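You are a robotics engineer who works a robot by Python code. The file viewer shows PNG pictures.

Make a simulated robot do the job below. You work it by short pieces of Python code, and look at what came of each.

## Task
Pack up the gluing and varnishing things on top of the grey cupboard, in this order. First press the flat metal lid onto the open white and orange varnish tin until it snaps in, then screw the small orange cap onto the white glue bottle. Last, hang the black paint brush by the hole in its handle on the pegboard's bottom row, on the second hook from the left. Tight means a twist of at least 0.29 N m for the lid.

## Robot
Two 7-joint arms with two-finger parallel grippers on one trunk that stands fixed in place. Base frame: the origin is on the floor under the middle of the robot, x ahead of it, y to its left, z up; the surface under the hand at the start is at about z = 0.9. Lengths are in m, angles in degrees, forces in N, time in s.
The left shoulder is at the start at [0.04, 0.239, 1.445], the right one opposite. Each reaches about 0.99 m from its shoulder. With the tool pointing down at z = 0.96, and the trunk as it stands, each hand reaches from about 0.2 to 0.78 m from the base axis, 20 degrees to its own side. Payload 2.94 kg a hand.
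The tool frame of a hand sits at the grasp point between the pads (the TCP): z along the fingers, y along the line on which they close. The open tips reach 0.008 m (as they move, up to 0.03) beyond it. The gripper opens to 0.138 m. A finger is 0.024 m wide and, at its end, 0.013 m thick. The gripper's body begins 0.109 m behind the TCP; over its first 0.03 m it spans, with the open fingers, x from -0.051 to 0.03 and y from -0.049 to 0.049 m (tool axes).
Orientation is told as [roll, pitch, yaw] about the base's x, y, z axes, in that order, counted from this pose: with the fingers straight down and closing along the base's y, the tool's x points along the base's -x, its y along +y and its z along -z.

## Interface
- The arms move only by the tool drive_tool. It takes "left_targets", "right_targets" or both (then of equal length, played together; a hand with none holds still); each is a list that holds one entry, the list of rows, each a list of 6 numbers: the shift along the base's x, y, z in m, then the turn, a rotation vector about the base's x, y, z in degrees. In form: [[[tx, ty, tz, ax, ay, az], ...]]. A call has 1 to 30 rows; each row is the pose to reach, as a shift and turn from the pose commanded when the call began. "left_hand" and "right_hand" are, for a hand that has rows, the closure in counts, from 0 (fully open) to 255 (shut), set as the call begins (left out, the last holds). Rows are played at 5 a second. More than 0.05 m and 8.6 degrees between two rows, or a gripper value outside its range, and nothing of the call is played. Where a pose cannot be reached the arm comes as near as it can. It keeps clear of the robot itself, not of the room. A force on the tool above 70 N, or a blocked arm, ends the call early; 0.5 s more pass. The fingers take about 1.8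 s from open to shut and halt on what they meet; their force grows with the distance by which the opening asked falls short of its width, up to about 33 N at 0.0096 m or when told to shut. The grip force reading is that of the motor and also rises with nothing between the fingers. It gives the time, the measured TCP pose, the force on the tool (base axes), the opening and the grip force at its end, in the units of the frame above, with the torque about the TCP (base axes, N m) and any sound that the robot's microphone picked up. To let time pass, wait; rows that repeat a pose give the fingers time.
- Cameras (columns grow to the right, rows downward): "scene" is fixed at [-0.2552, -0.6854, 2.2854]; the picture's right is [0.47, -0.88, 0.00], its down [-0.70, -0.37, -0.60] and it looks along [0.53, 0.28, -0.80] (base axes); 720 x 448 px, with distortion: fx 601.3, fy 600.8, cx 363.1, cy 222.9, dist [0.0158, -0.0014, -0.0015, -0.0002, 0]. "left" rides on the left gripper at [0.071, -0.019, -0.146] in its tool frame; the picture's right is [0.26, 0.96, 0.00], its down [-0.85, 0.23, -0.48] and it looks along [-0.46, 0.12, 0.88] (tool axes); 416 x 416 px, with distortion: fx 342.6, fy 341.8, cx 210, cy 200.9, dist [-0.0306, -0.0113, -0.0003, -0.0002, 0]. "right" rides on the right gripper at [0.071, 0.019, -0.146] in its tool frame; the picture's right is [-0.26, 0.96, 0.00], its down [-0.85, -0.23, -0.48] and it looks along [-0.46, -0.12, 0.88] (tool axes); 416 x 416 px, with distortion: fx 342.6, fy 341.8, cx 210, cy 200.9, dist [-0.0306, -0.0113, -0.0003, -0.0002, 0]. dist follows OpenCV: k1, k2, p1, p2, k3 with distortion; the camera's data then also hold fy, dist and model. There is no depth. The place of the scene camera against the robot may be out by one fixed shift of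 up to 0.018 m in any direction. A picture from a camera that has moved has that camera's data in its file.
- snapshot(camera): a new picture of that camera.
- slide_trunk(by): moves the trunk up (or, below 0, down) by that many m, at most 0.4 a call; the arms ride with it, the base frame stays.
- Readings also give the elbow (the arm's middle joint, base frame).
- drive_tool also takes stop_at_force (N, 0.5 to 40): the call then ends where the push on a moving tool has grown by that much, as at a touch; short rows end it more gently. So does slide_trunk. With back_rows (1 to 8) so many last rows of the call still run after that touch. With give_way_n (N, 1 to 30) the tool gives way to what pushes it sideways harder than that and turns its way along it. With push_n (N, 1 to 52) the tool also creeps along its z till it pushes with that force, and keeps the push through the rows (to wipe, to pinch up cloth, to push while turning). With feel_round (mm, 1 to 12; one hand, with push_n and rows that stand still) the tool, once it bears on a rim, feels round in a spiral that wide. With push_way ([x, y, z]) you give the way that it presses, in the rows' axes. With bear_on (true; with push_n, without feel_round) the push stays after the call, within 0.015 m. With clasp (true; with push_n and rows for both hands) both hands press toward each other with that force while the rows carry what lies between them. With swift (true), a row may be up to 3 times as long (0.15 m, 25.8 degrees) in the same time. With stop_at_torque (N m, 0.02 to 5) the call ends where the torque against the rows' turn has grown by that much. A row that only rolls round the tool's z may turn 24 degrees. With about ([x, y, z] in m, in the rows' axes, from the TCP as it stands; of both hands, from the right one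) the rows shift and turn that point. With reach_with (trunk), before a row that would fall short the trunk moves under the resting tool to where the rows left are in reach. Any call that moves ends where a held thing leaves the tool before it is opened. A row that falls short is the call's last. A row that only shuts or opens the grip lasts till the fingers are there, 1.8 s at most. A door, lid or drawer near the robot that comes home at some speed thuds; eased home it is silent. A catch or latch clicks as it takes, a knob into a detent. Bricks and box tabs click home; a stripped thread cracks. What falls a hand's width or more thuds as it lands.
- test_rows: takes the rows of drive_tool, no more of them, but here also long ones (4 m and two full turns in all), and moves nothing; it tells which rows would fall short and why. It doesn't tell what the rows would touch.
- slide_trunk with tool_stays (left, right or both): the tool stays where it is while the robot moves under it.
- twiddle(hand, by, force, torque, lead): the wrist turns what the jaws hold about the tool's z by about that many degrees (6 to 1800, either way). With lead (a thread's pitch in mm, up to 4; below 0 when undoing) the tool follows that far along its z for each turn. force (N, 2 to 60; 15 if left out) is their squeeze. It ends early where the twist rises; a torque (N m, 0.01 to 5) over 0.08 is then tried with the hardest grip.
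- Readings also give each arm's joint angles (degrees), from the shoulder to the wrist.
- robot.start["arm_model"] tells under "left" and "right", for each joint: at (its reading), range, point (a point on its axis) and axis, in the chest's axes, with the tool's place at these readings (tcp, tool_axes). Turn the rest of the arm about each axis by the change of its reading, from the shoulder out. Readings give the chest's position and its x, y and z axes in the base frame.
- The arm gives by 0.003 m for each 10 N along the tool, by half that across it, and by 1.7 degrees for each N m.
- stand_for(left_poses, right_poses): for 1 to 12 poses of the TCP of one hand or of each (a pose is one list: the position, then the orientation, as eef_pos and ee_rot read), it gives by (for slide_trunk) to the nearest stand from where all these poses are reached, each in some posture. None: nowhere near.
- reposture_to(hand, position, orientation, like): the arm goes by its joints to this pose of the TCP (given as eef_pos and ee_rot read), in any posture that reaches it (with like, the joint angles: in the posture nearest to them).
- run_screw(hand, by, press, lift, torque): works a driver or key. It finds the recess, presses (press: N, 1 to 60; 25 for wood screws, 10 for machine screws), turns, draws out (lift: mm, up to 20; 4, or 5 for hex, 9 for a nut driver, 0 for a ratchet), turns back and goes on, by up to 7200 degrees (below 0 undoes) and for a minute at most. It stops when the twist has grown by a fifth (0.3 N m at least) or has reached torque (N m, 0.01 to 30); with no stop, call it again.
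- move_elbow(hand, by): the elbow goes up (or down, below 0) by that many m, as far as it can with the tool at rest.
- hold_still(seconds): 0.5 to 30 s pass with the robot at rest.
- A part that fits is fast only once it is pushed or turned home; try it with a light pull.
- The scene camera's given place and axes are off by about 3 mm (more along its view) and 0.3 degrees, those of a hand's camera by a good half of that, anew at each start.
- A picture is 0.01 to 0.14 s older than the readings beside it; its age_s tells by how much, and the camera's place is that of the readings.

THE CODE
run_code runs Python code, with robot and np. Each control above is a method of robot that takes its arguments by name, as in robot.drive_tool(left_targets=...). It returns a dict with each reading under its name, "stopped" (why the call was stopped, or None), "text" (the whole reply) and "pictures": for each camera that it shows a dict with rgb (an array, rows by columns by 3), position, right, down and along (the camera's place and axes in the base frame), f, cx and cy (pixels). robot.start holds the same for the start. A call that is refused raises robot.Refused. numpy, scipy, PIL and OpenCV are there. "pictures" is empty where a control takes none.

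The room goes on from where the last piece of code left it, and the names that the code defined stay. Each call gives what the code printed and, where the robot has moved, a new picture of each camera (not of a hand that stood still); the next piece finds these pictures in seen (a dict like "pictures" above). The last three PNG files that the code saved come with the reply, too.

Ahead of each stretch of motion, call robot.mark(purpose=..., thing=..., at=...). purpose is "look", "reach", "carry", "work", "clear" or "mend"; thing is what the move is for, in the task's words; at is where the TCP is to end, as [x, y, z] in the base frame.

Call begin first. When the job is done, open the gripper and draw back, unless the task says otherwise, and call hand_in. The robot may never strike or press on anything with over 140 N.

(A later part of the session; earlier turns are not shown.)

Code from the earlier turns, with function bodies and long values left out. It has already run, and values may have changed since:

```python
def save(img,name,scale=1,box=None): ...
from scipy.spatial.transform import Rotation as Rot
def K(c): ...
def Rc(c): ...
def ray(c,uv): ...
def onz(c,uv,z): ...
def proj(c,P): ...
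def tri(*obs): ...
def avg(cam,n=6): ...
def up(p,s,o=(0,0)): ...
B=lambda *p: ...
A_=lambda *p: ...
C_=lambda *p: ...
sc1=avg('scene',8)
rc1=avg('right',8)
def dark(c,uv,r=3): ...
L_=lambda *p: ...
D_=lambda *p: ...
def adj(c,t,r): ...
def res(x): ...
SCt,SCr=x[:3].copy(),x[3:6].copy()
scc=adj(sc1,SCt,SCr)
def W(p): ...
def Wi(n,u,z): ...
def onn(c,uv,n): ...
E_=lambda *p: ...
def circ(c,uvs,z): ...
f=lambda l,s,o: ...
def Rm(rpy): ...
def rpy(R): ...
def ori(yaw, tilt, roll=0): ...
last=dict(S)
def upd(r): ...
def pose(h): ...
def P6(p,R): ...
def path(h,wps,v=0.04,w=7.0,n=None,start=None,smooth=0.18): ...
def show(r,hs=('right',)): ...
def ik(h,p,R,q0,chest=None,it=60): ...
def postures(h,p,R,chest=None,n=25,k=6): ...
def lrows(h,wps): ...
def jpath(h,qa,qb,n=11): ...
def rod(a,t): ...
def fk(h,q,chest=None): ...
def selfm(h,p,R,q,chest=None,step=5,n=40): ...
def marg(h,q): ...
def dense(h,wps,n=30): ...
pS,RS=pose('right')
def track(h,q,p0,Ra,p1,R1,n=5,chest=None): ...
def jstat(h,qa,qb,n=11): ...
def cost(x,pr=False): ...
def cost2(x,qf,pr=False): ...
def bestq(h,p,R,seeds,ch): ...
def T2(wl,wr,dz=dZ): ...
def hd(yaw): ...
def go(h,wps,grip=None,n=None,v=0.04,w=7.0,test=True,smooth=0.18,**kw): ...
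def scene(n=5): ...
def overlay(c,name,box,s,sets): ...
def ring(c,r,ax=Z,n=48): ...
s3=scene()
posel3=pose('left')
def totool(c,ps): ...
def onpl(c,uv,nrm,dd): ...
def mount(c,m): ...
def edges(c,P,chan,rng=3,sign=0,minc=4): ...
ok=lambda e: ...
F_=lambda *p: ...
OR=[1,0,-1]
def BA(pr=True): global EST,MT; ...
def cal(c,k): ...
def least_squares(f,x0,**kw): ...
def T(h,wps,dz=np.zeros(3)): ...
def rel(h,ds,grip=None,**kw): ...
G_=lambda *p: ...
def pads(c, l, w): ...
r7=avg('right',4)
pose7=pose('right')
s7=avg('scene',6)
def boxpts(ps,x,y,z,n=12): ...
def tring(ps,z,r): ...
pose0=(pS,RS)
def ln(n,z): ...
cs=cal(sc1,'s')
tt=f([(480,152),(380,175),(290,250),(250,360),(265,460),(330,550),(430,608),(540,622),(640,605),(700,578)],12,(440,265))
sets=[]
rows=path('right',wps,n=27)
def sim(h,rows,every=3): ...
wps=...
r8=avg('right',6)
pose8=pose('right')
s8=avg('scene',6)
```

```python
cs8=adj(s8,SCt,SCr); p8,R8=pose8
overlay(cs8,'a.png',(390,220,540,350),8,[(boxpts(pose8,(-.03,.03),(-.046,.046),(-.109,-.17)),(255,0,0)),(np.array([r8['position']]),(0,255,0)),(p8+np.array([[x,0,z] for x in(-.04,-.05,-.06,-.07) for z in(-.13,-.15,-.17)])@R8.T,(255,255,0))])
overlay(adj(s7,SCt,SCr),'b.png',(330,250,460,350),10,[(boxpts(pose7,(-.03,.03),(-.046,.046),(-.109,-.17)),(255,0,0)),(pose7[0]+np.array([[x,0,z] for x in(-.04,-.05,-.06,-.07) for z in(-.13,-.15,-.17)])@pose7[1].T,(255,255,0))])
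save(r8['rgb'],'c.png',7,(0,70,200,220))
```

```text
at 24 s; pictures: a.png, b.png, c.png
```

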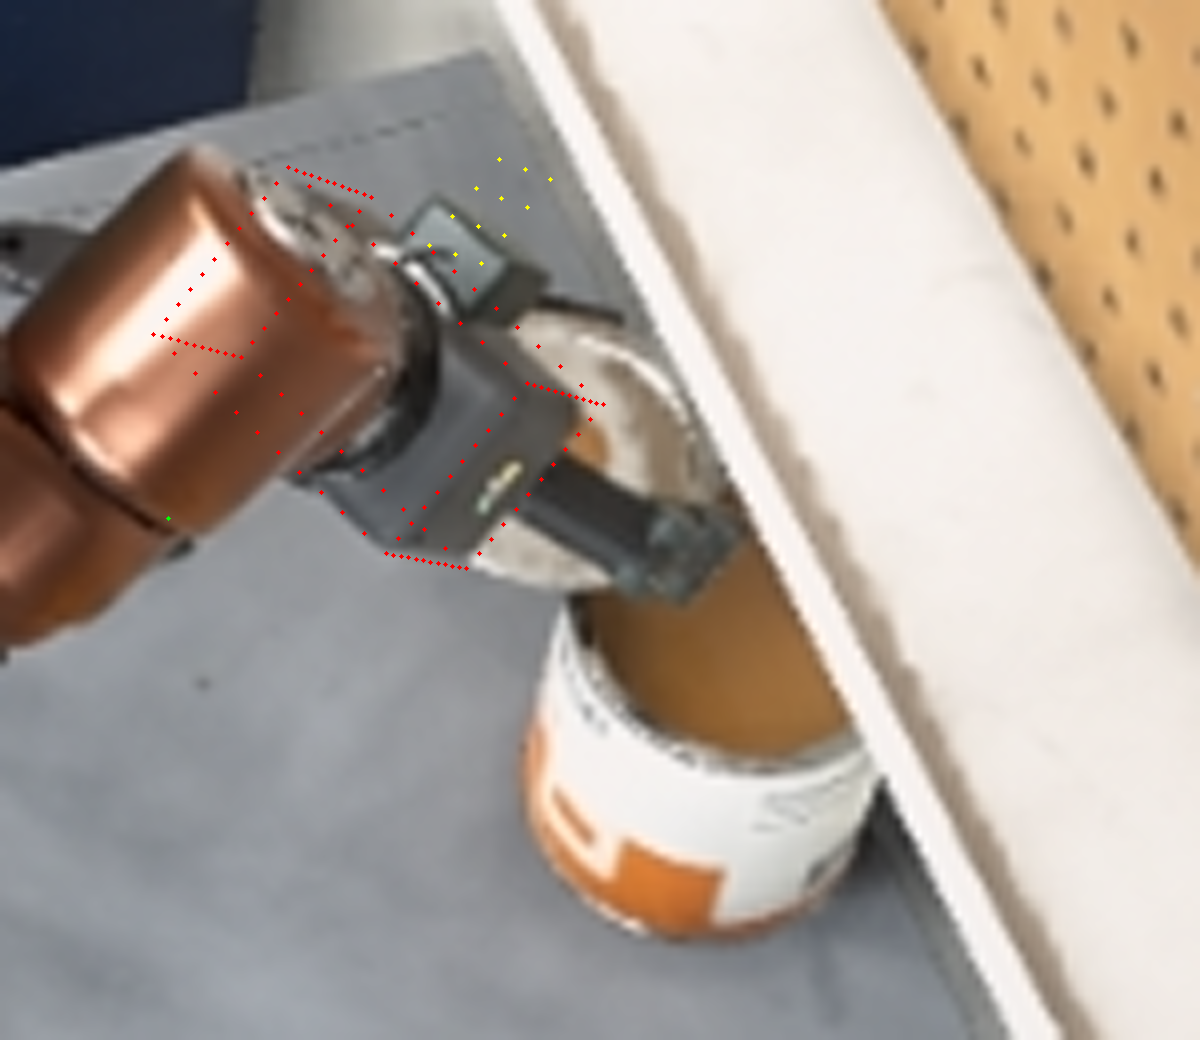

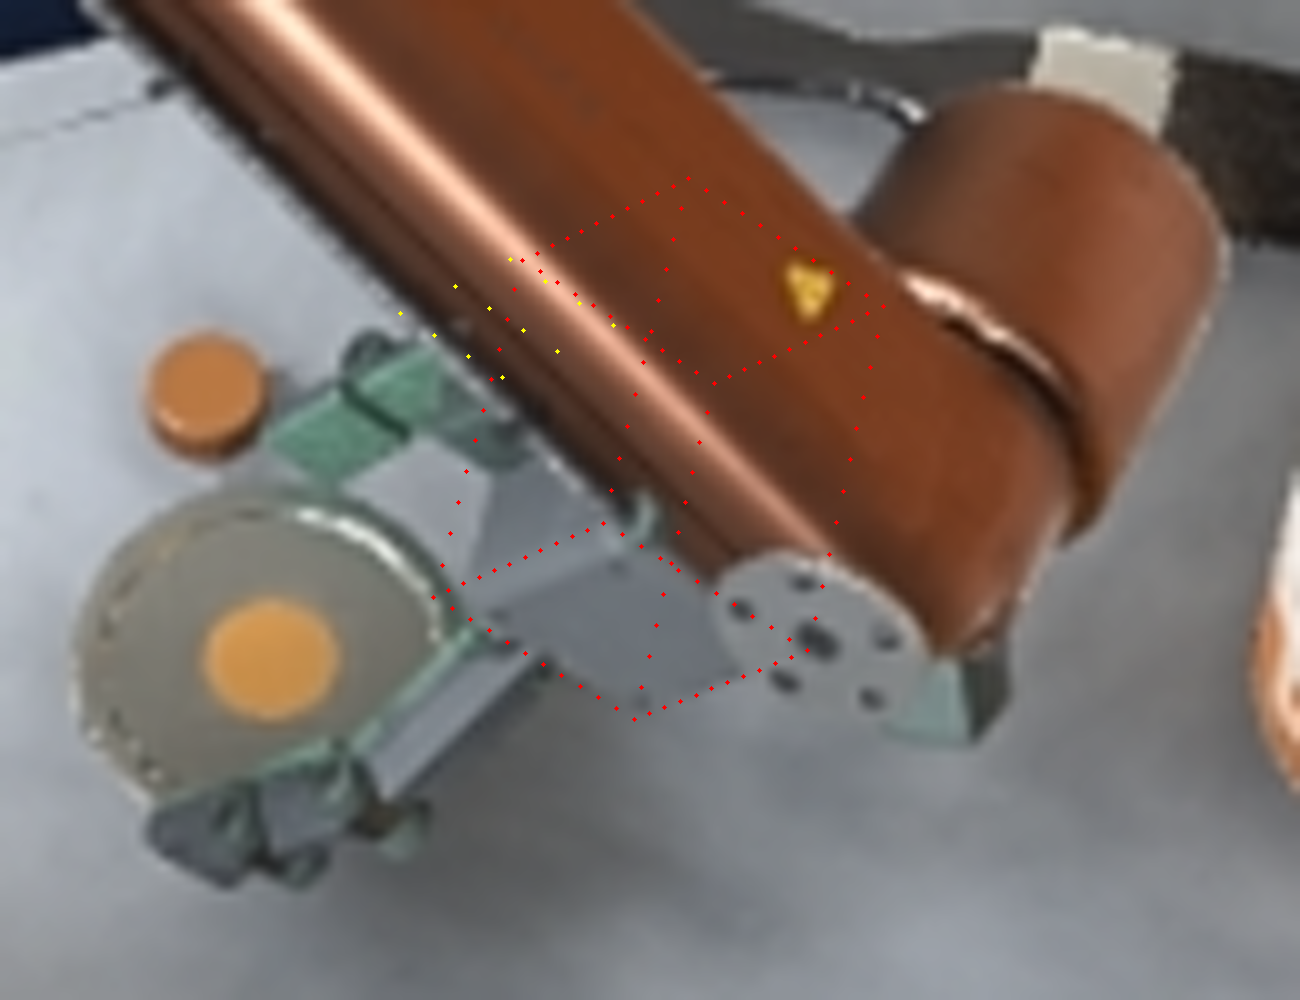

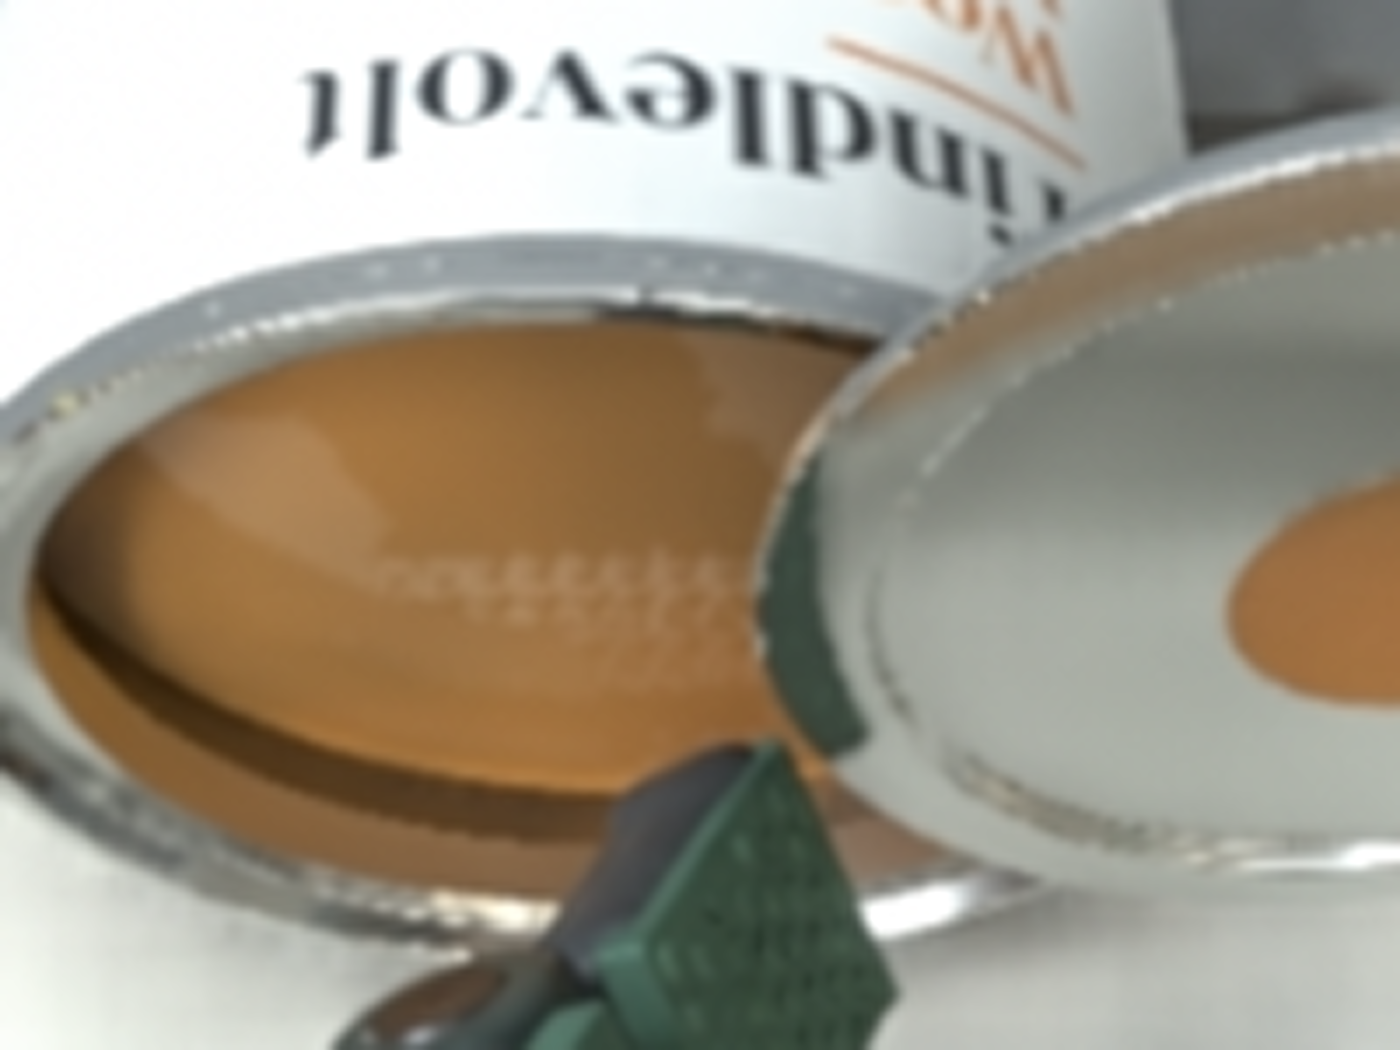

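```python
H_=lambda *p: up(p,7,(0,70))
tin_in8=np.array([H_(*p) for p in[(27,610),(45,515),(120,435),(250,370),(400,335),(560,321),(720,325),(860,344),(60,695),(150,780),(280,850),(420,888),(540,902),(880,884),(945,863)]])
tin_in_s=np.array(f([(490,180),(400,192),(325,252),(288,350),(305,450),(365,535),(450,583),(540,598),(620,585),(680,552)],12,(440,265)))
for z in(1.004,1.007,1.01,1.013):
    a=circ(r8,tin_in8,z); b=circ(scc,tin_in_s,z); c=circ(cal(r8,'r'),tin_in8,z); d=circ(cs,tin_in_s,z); print(z,W(a[0]),a[1:],W(b[0]),b[1],'| cal',W(c[0]),c[1],W(d[0]))
def dotc(c,ps):
    z=ps[0][2]-0.021; c0=circ(c,[G_(525,440),G_(700,334),G_(832,400),G_(650,509)],z); e=ok(edges(c,ring(c0[0],c0[1],n=24),OR,3,-1)); a=circ(c,e,z); return proj(c,a[0])[0],a
uv7,a7=dotc(r7,pose7); uv8,a8=dotc(r8,pose8); print(uv7,uv8,a7,a8)
us7=up((272,659),10,(330,250))
for nm,cr,csn in(('raw',r7,adj(s7,SCt,SCr)),('cal',cal(r7,'r'),cal(s7,'s'))):
    q,e=tri((cr,uv7),(csn,us7)); d=q-pose7[0]; print(nm,'fwd',d@hd(104.2),'left',d@hd(194.2),'z',d[2],e)
d=a8[0]-p8; print('assumed',d@hd(-22.1),d@hd(67.9),d[2])
px,e=pads(totool(r8,pose8),[(C_(334,528),-1,1),(C_(385,634),-1,-1),(C_(917,376),1,1),(C_(933,501),1,-1)],0.1042); d=R8@(px+[.0116,0,0]); print('corner',px,d@hd(-22.1),d@hd(67.9),d[2],e)
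overlay(cs8,'a.png',(435,245,515,345),12,[(ring(a8[0],.0155,n=16),(0,0,255)),(ring(a8[0]+[0,0,.001],.048),(255,0,0)),(ring(circ(r8,tin_in8,1.009)[0],circ(r8,tin_in8,1.009)[1]),(0,255,0))])
```

```text
1.004 [ 0.8068 -0.0299  1.004 ] (np.float64(0.0503), np.float64(0.0005)) [ 0.7978 -0.0261  1.004 ] 0.0485 | cal [ 0.8047 -0.0294  1.004 ] 0.0494 [ 0.7959 -0.0264  1.004 ]
1.007 [ 0.802  -0.0294  1.007 ] (np.float64(0.049), np.float64(0.0005)) [ 0.7966 -0.0275  1.007 ] 0.0484 | cal [ 0.7998 -0.0288  1.007 ] 0.0482 [ 0.7948 -0.0278  1.007 ]
1.01 [ 0.7971 -0.0289  1.01  ] (np.float64(0.0478), np.float64(0.0004)) [ 0.7954 -0.029   1.01  ] 0.0483 | cal [ 0.795  -0.0283  1.01  ] 0.047 [ 0.7936 -0.0293  1.01  ]
1.013 [ 0.7923 -0.0284  1.013 ] (np.float64(0.0466), np.float64(0.0004)) [ 0.7943 -0.0305  1.013 ] 0.0482 | cal [ 0.7901 -0.0278  1.013 ] 0.0458 [ 0.7924 -0.0308  1.013 ]
[205.4541 154.9023] [205.4533 154.5935] (array([ 0.3812, -0.3247,  0.9633]), np.float64(0.0157), np.float64(0.0001)) (array([ 0.5567, -0.5076,  1.034 ]), np.float64(0.0157), np.float64(0.0001))
raw fwd 0.006634438571285216 left 0.0011402965522844654 z -0.024134779470056045 [0.0006, 0.0006]
cal fwd 0.008674943091284628 left 0.0006297363245240189 z -0.02657460834483416 [0.0006, 0.0006]
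assumed 0.002896918619291196 -0.0009084049434341227 -0.020999999999999908
corner [-0.0001 -0.001   0.0215] 0.004227259490916226 -0.0010506431495204067 -0.02403261194803192 [ 0.4 -0.5 -0.5  0.2 -0.2  0.3  0.3 -0. ]
at 24 s; pictures: a.png
```

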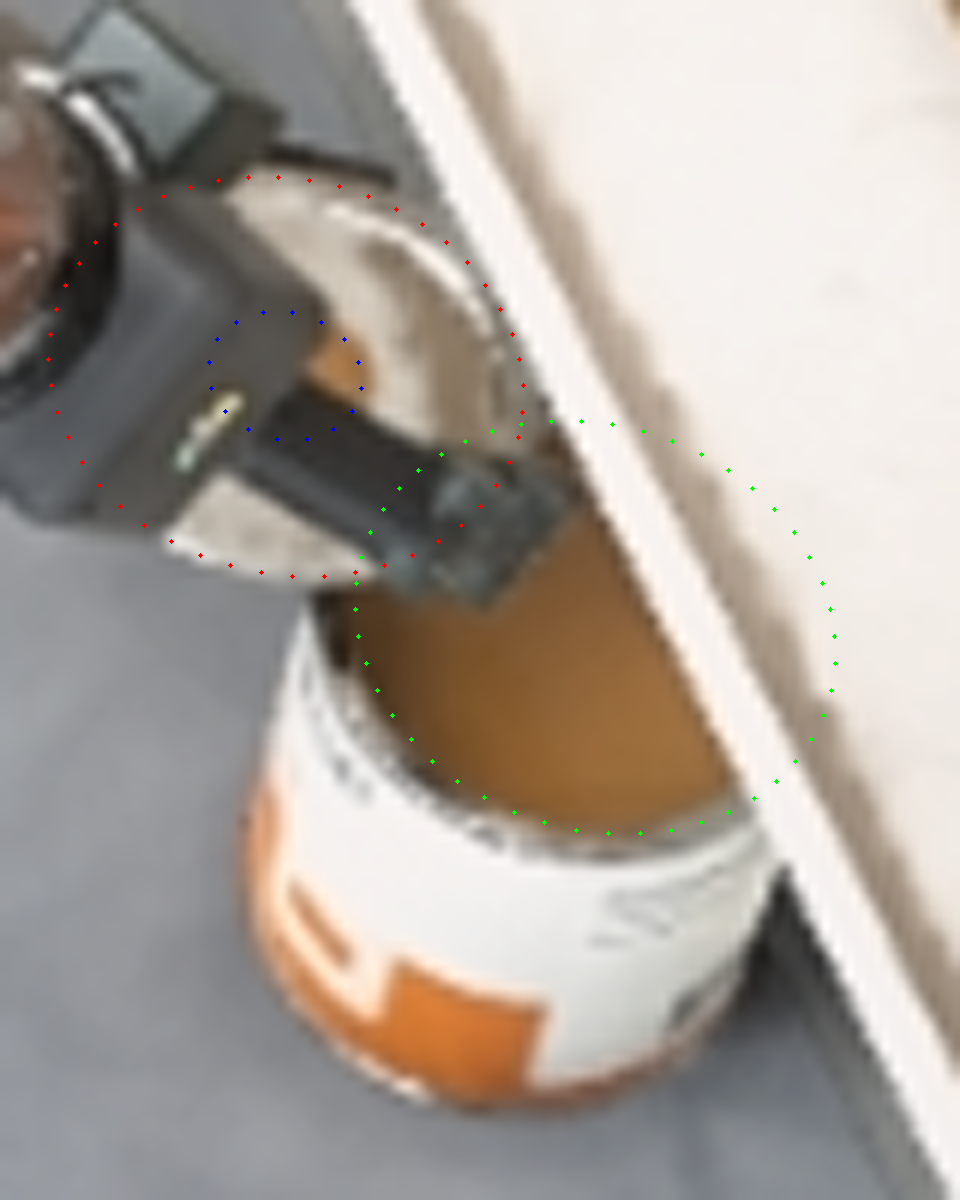

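```python
TIN=Wi(0.7955,-0.029,1.011); RT=ori(-40,38)
tgt=TIN-0.006*hd(-40)+0.0005*hd(50); tgt[2]=1.042
r=go('right',[(tgt+Wi(-0.012,0.012,0.006),ori(-36,38)),(tgt,RT)],n=9)
r9=avg('right',6); pose9=pose('right'); s9=avg('scene',6); save(r9['rgb'],'a.png',5,(70,40,350,230)); save(s9['rgb'],'b.png',12,(435,245,515,345))
```

```text
t 25.7 stopped None
right [0.5418, -0.5767, 1.0433] W [ 0.7908 -0.0288  1.0433] [-0.2, -38.0, -39.9] F [-0.7, -1.0, -0.5] M [-0.01, 0.0, 0.0] w 0.1042 32.9 q [146.3, 11.8, 124.2, 130.1, 102.5, 44.9, 99.4] elbowW [0.3542 0.158  1.3616]
  > right joints allow a turn about the tool's z of: [100.0, 0.0]
at 26 s; pictures: scene, right, a.png, b.png
```

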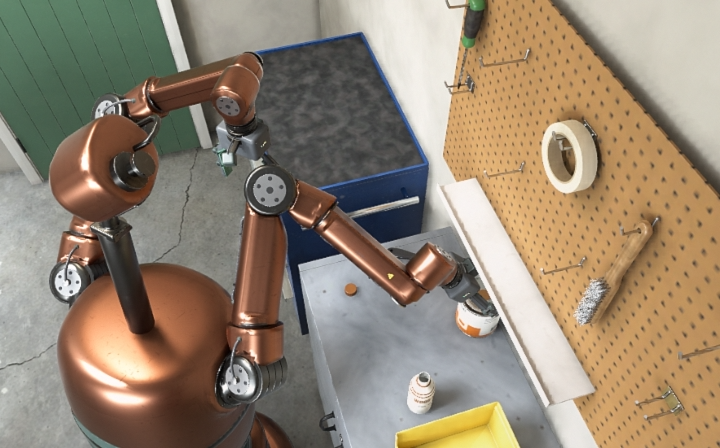

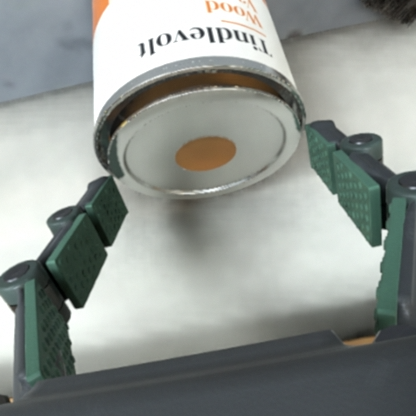

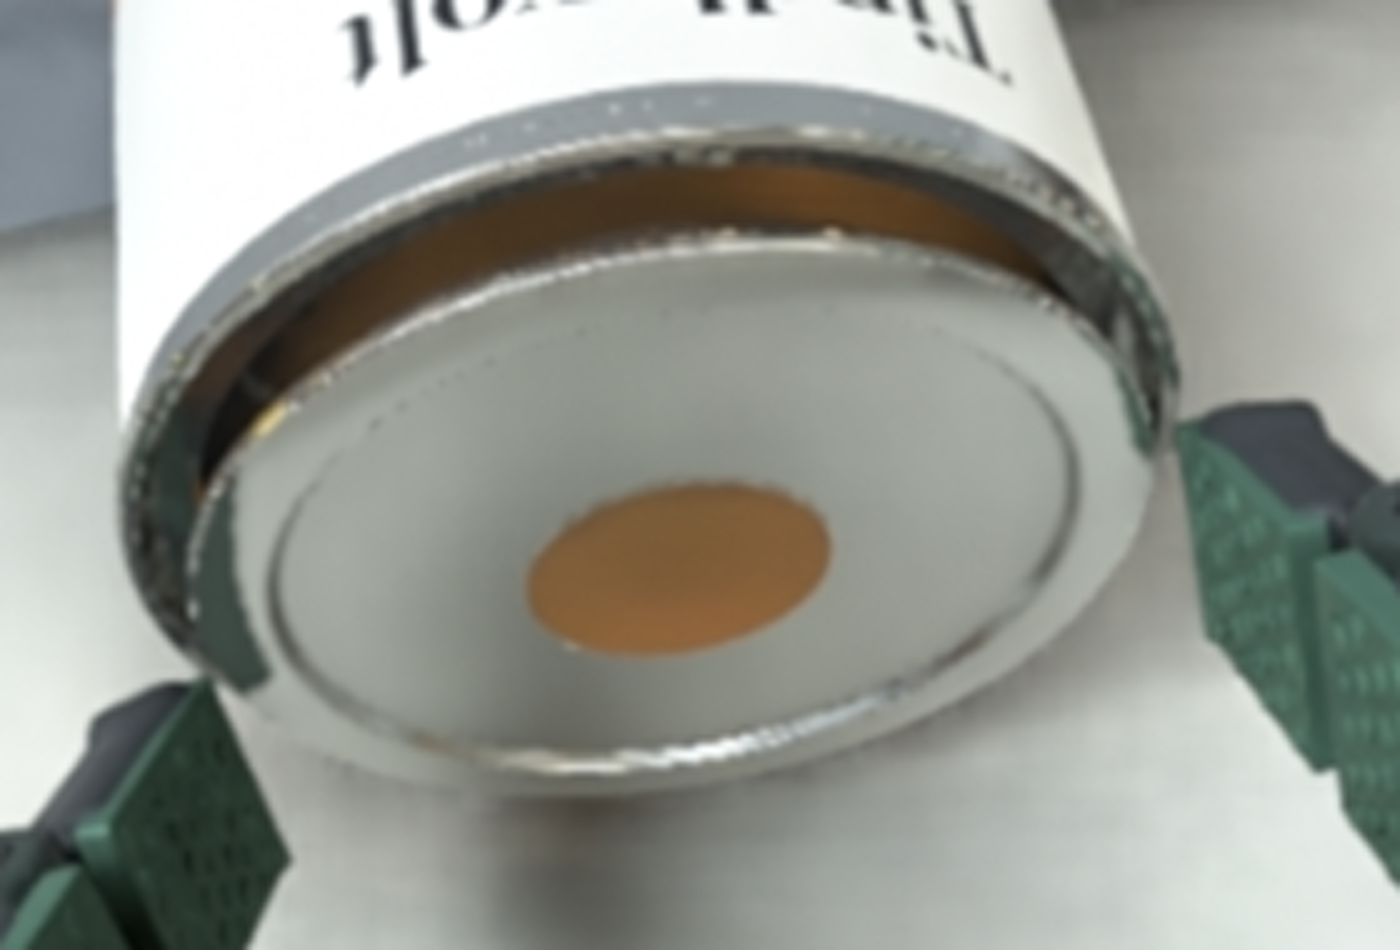

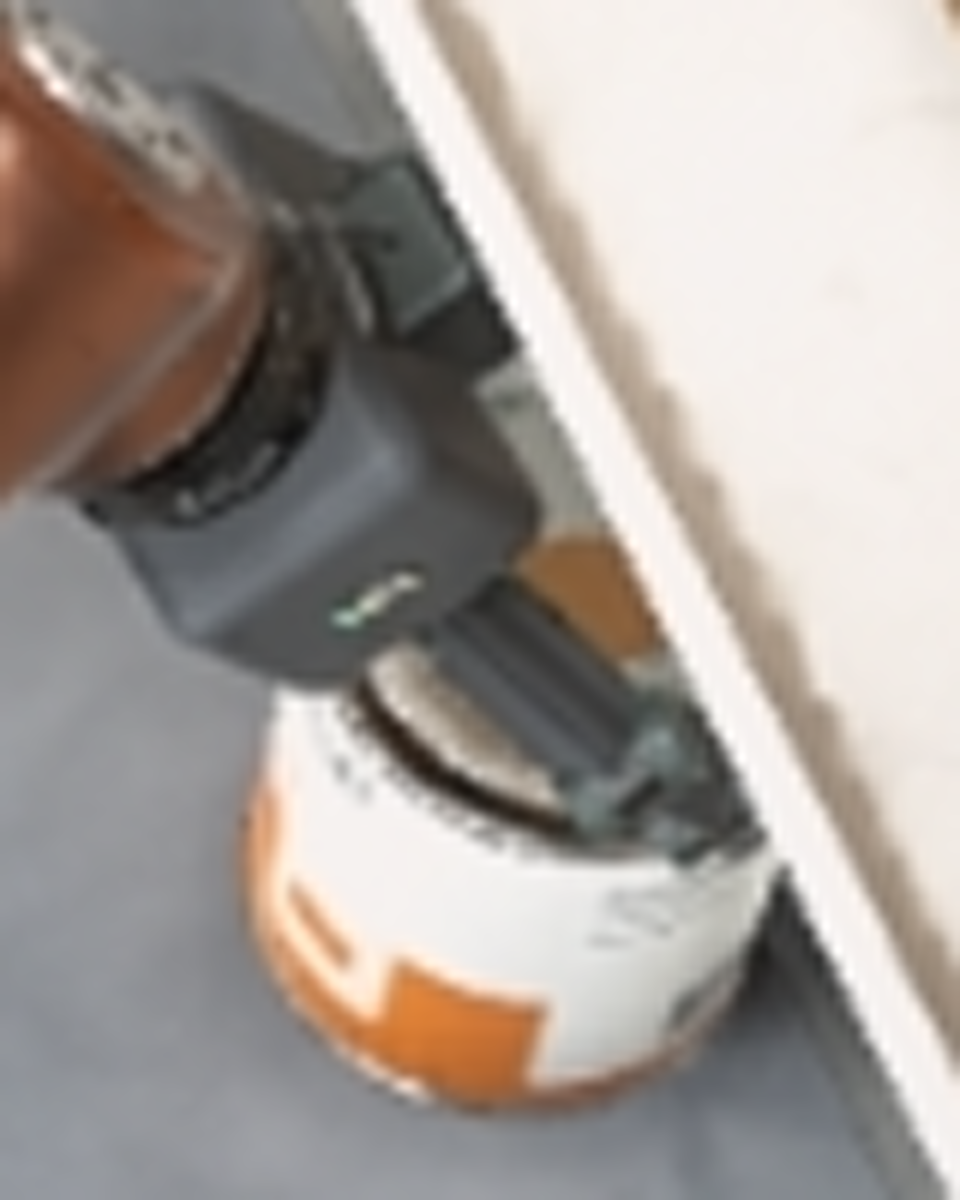

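```python
I_=lambda *p: up(p,5,(70,40))
p9,R9=pose9; lidc=p9+0.0058*hd(-40)-0.0008*hd(50)+[0,0,-0.0227]
band9=np.array([I_(*p) for p in[(135,400),(200,315),(300,232),(420,160),(560,103),(720,81),(870,92),(1000,132),(1100,205)]])
band8=np.array([H_(*p) for p in[(0,402),(100,338),(250,275),(400,243),(570,233),(750,247),(930,292)]])
in9=np.array([I_(*p) for p in[(203,450),(275,352),(380,272),(520,200),(690,167),(850,170),(980,220),(1055,282)]])
for z in(1.009,1.011,1.013):
    a=circ(r9,band9,z-0.005); b=circ(r8,band8,z-0.005); c=circ(r9,in9,z); print(z,W(a[0]),a[1:],W(b[0]),b[1],W(c[0]),c[1:])
print('lid',W(lidc))
overlay(r9,'a.png',(70,40,350,230),5,[(ring(lidc,.016,n=24),(0,0,255)),(ring(lidc+[0,0,.001],.0493),(255,0,0)),(ring(TIN,.0473),(0,255,0)),(ring(TIN,.054),(255,255,0)),(ring(TIN-[0,0,.005],.054),(255,0,255))])
overlay(adj(s9,SCt,SCr),'b.png',(435,245,515,345),12,[(ring(lidc,.016,n=24),(0,0,255)),(ring(lidc+[0,0,.001],.0493),(255,0,0)),(ring(TIN,.0473),(0,255,0)),(ring(TIN-[0,0,.005],.054),(255,0,255)),(ring(TIN-[0,0,.11],.054),(255,0,255))])
```

```text
1.009 [ 0.804  -0.0285  1.004 ] (np.float64(0.0565), np.float64(0.0007)) [ 0.8043 -0.0304  1.004 ] 0.0565 [ 0.7988 -0.0287  1.009 ] (np.float64(0.0475), np.float64(0.0006))
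1.011 [ 0.8012 -0.0284  1.006 ] (np.float64(0.0555), np.float64(0.0007)) [ 0.8011 -0.03    1.006 ] 0.0556 [ 0.7959 -0.0286  1.011 ] (np.float64(0.0466), np.float64(0.0006))
1.013 [ 0.7983 -0.0282  1.008 ] (np.float64(0.0545), np.float64(0.0006)) [ 0.7979 -0.0297  1.008 ] 0.0546 [ 0.7929 -0.0284  1.013 ] (np.float64(0.0457), np.float64(0.0006))
lid [ 0.7966 -0.0291  1.0206]
at 26 s; pictures: a.png, b.png
```

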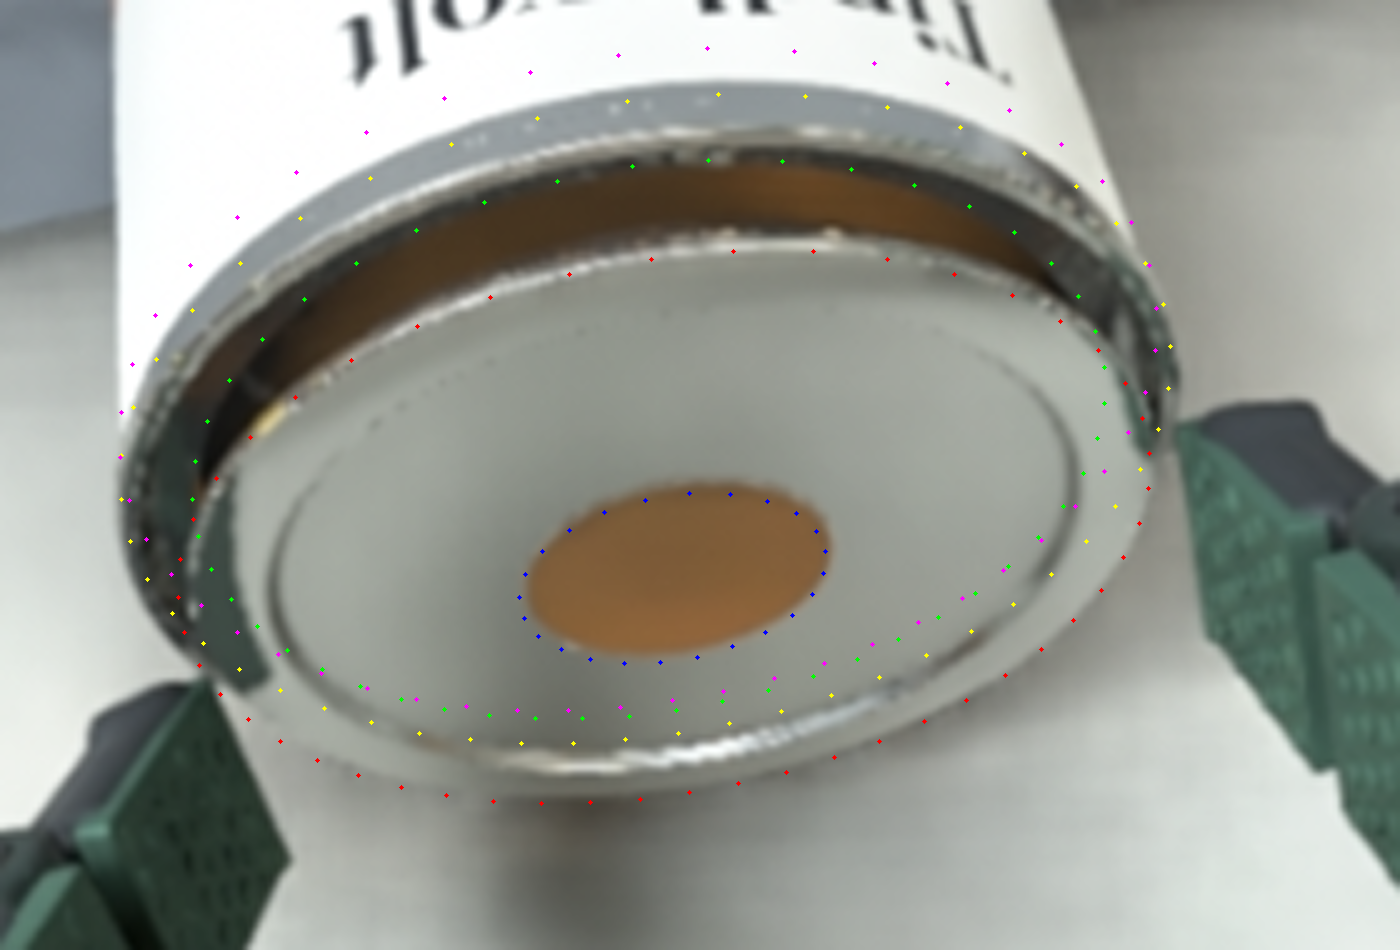

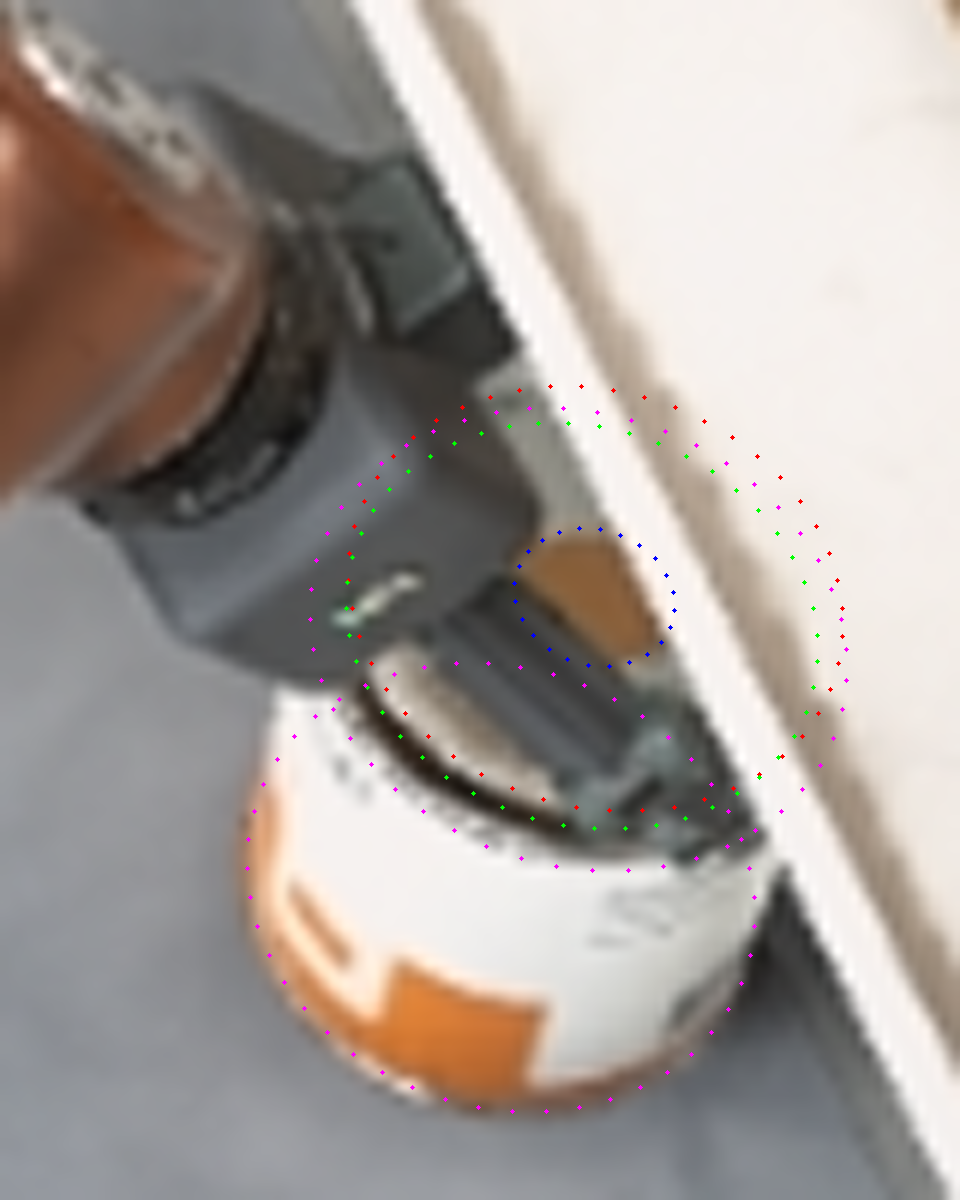

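```python
sh=Wi(-0.0005,0,0)
ds=[sh+[0,0,-.002]]+[sh+[0,0,-.002-.001*i] for i in range(1,14)]
r=rel('right',ds,stop_at_force=5)
r10=avg('right',6); pose10=pose('right'); s10=avg('scene',6); save(r10['rgb'],'a.png',5,(70,40,350,230)); save(s10['rgb'],'b.png',12,(435,245,515,345))
```

```text
t 27.3 stopped stopped in row 5 (right hand): the force on the tool changed by as much as was asked; the commanded pose now lies on the row's line, as far along as the tool got
right [0.5398, -0.5769, 1.0408] W [ 0.7895 -0.0304  1.0408] [-0.1, -38.4, -39.9] F [0.4, 0.0, 1.5] M [0.02, 0.05, -0.01] w 0.1042 33.1 q [145.9, 11.5, 124.4, 130.6, 104.0, 45.0, 98.4] elbowW [0.3544 0.1595 1.3552]
  > right joints allow a turn about the tool's z of: [100.0, 0.0]
  > stopped in row 5 (right hand): the force on the tool changed by as much as was asked; the commanded pose now lies on the row's line, as far along as the tool got
at 27 s; pictures: scene, a.png, b.png
```

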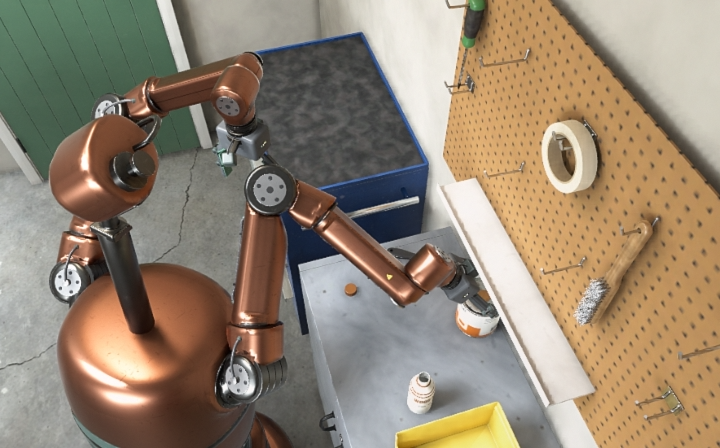

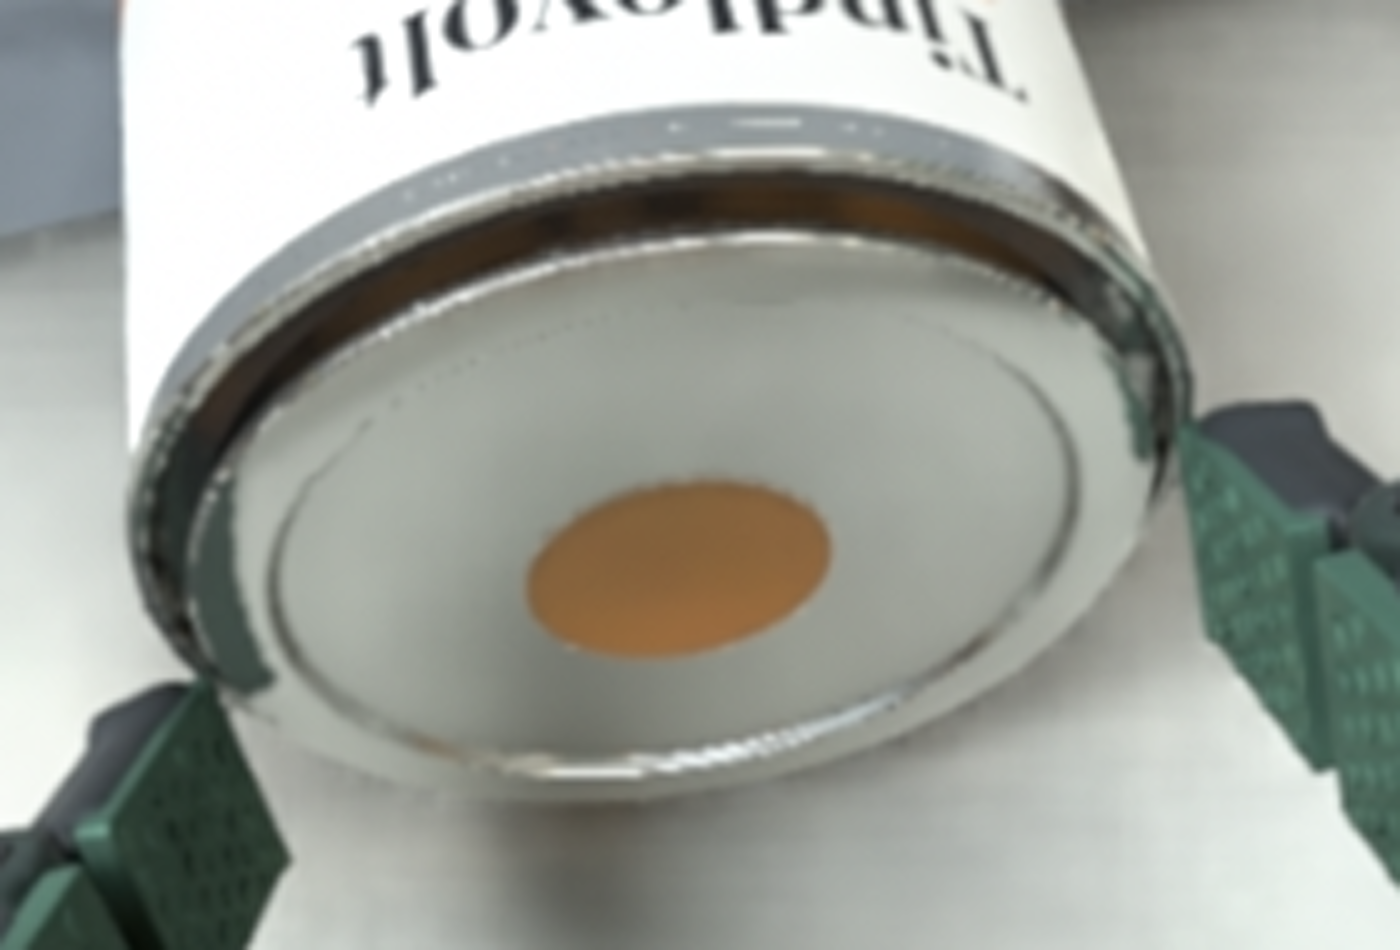

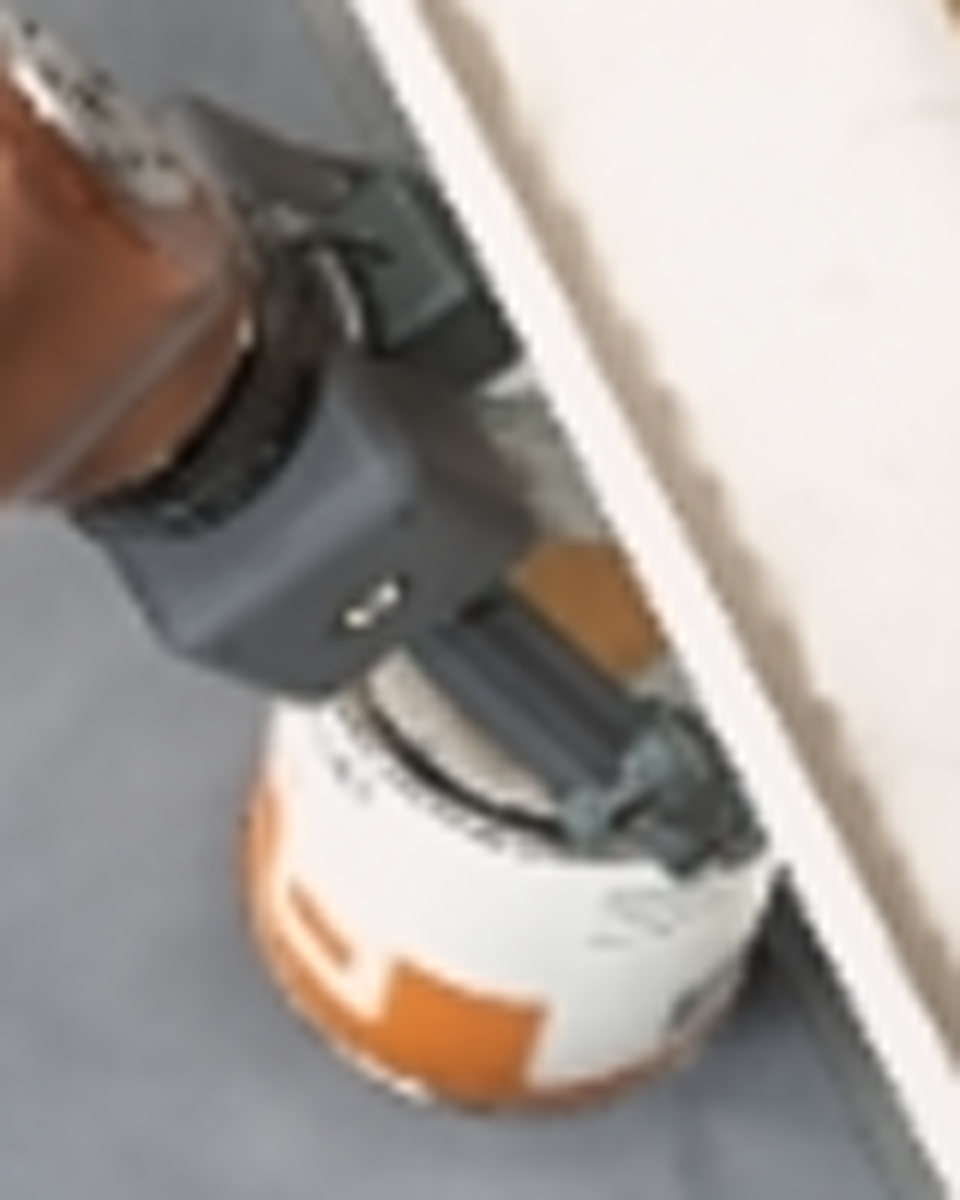

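```python
p10,R10=pose10
bead=np.array([I_(*p) for p in[(143,520),(165,430),(260,325),(380,245),(520,187),(660,158),(800,151),(930,170),(1060,225),(1140,295),(1180,390),(165,615)]])
lo=np.array([I_(*p) for p in[(192,590),(210,500),(290,395),(420,315),(560,262),(740,236),(900,245),(1040,298),(1120,365),(1152,460),(1100,590),(960,700),(800,768),(600,799),(420,780),(280,720),(215,660)]])
e=ok(edges(r10,ring(*circ(r10,[I_(527,590),I_(700,481),I_(832,550),I_(650,659)],1.018)[:2],n=24),OR,3,-1))
for z in(1.013,1.0145,1.016): a=circ(r10,bead,z); print('bead',W(a[0]),a[1:])
for z in(1.017,1.0185,1.02): a=circ(r10,lo,z); b=circ(r10,e,z); print('lid',W(a[0]),a[1:],'dot',W(b[0]),b[1:])
def sil(c,l,r_):
    o=np.array(c['position']); a=[np.mean([np.arctan2(*ray(c,uv)[1][[1,0]]) for uv in s]) for s in(l,r_)]; return o,np.mean(a),abs(a[1]-a[0])/2
for nm,c,l,r_ in(('r10',r10,[I_(123,100),I_(124,200)],[I_(1072,30),I_(1105,130),I_(1135,220)]),('r9',r9,[I_(114,100),I_(115,190)],[I_(1062,30),I_(1095,130),I_(1125,215)]),('r8',r8,[C_(19,60),C_(6,160)],[C_(492,130),C_(506,240)])):
    o,a,h=sil(c,l,r_); print(nm,[W(o+R_/np.sin(h)*hd(np.degrees(a)))[:2] for R_ in(0.053,0.054,0.055)])
```

```text
bead [ 0.7985 -0.0287  1.013 ] (np.float64(0.054), np.float64(0.0003))
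bead [ 0.7962 -0.0286  1.0145] (np.float64(0.0531), np.float64(0.0003))
bead [ 0.7938 -0.0284  1.016 ] (np.float64(0.0523), np.float64(0.0002))
lid [ 0.8018 -0.0284  1.017 ] (np.float64(0.0516), np.float64(0.0009)) dot [ 0.7997 -0.0287  1.017 ] (np.float64(0.0166), np.float64(0.0003))
lid [ 0.7993 -0.0283  1.0185] (np.float64(0.0508), np.float64(0.0009)) dot [ 0.7973 -0.0286  1.0185] (np.float64(0.0164), np.float64(0.0003))
lid [ 0.7969 -0.0282  1.02  ] (np.float64(0.0499), np.float64(0.0009)) dot [ 0.7948 -0.0285  1.02  ] (np.float64(0.0161), np.float64(0.0003))
r10 [array([ 0.7933, -0.0283]), array([ 0.7962, -0.0285]), array([ 0.799 , -0.0286])]
r9 [array([ 0.7934, -0.0291]), array([ 0.7962, -0.0293]), array([ 0.799 , -0.0294])]
r8 [array([ 0.7912, -0.0292]), array([ 0.7946, -0.0296]), array([ 0.7981, -0.0299])]
at 27 s; pictures: none, as the robot has not moved
```

```python
d=Wi(-0.0011,0,0)
r=rel('right',[d])
r=rel('right',[[0,0,0]],grip=38)
r11=avg('right',6); pose11=pose('right'); s11=avg('scene',6); save(r11['rgb'],'a.png',5,(70,40,350,230)); save(s11['rgb'],'b.png',12,(435,245,515,345))
```

```text
t 27.7 stopped None
right [0.5403, -0.5744, 1.0417] W [ 0.7881 -0.0282  1.0417] [-0.2, -38.1, -39.9] F [1.0, -0.2, 1.3] M [-0.11, -0.01, 0.02] w 0.1042 32.8 q [146.1, 11.6, 124.3, 130.5, 103.2, 45.1, 98.8] elbowW [0.3538 0.1558 1.3593]
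  > right joints allow a turn about the tool's z of: [100.0, 0.0]
t 28.5 stopped None
right [0.539, -0.5762, 1.0408] W [ 0.7884 -0.0304  1.0408] [-0.2, -38.0, -39.9] F [0.0, 0.4, 1.1] M [-0.01, -0.01, -0.03] w 0.1177 0.1 q [146.1, 11.5, 124.3, 130.7, 103.2, 45.1, 98.8] elbowW [0.3574 0.1587 1.3567]
  > right joints allow a turn about the tool's z of: [100.0, 0.0]
at 29 s; pictures: scene, right, a.png, b.png
```

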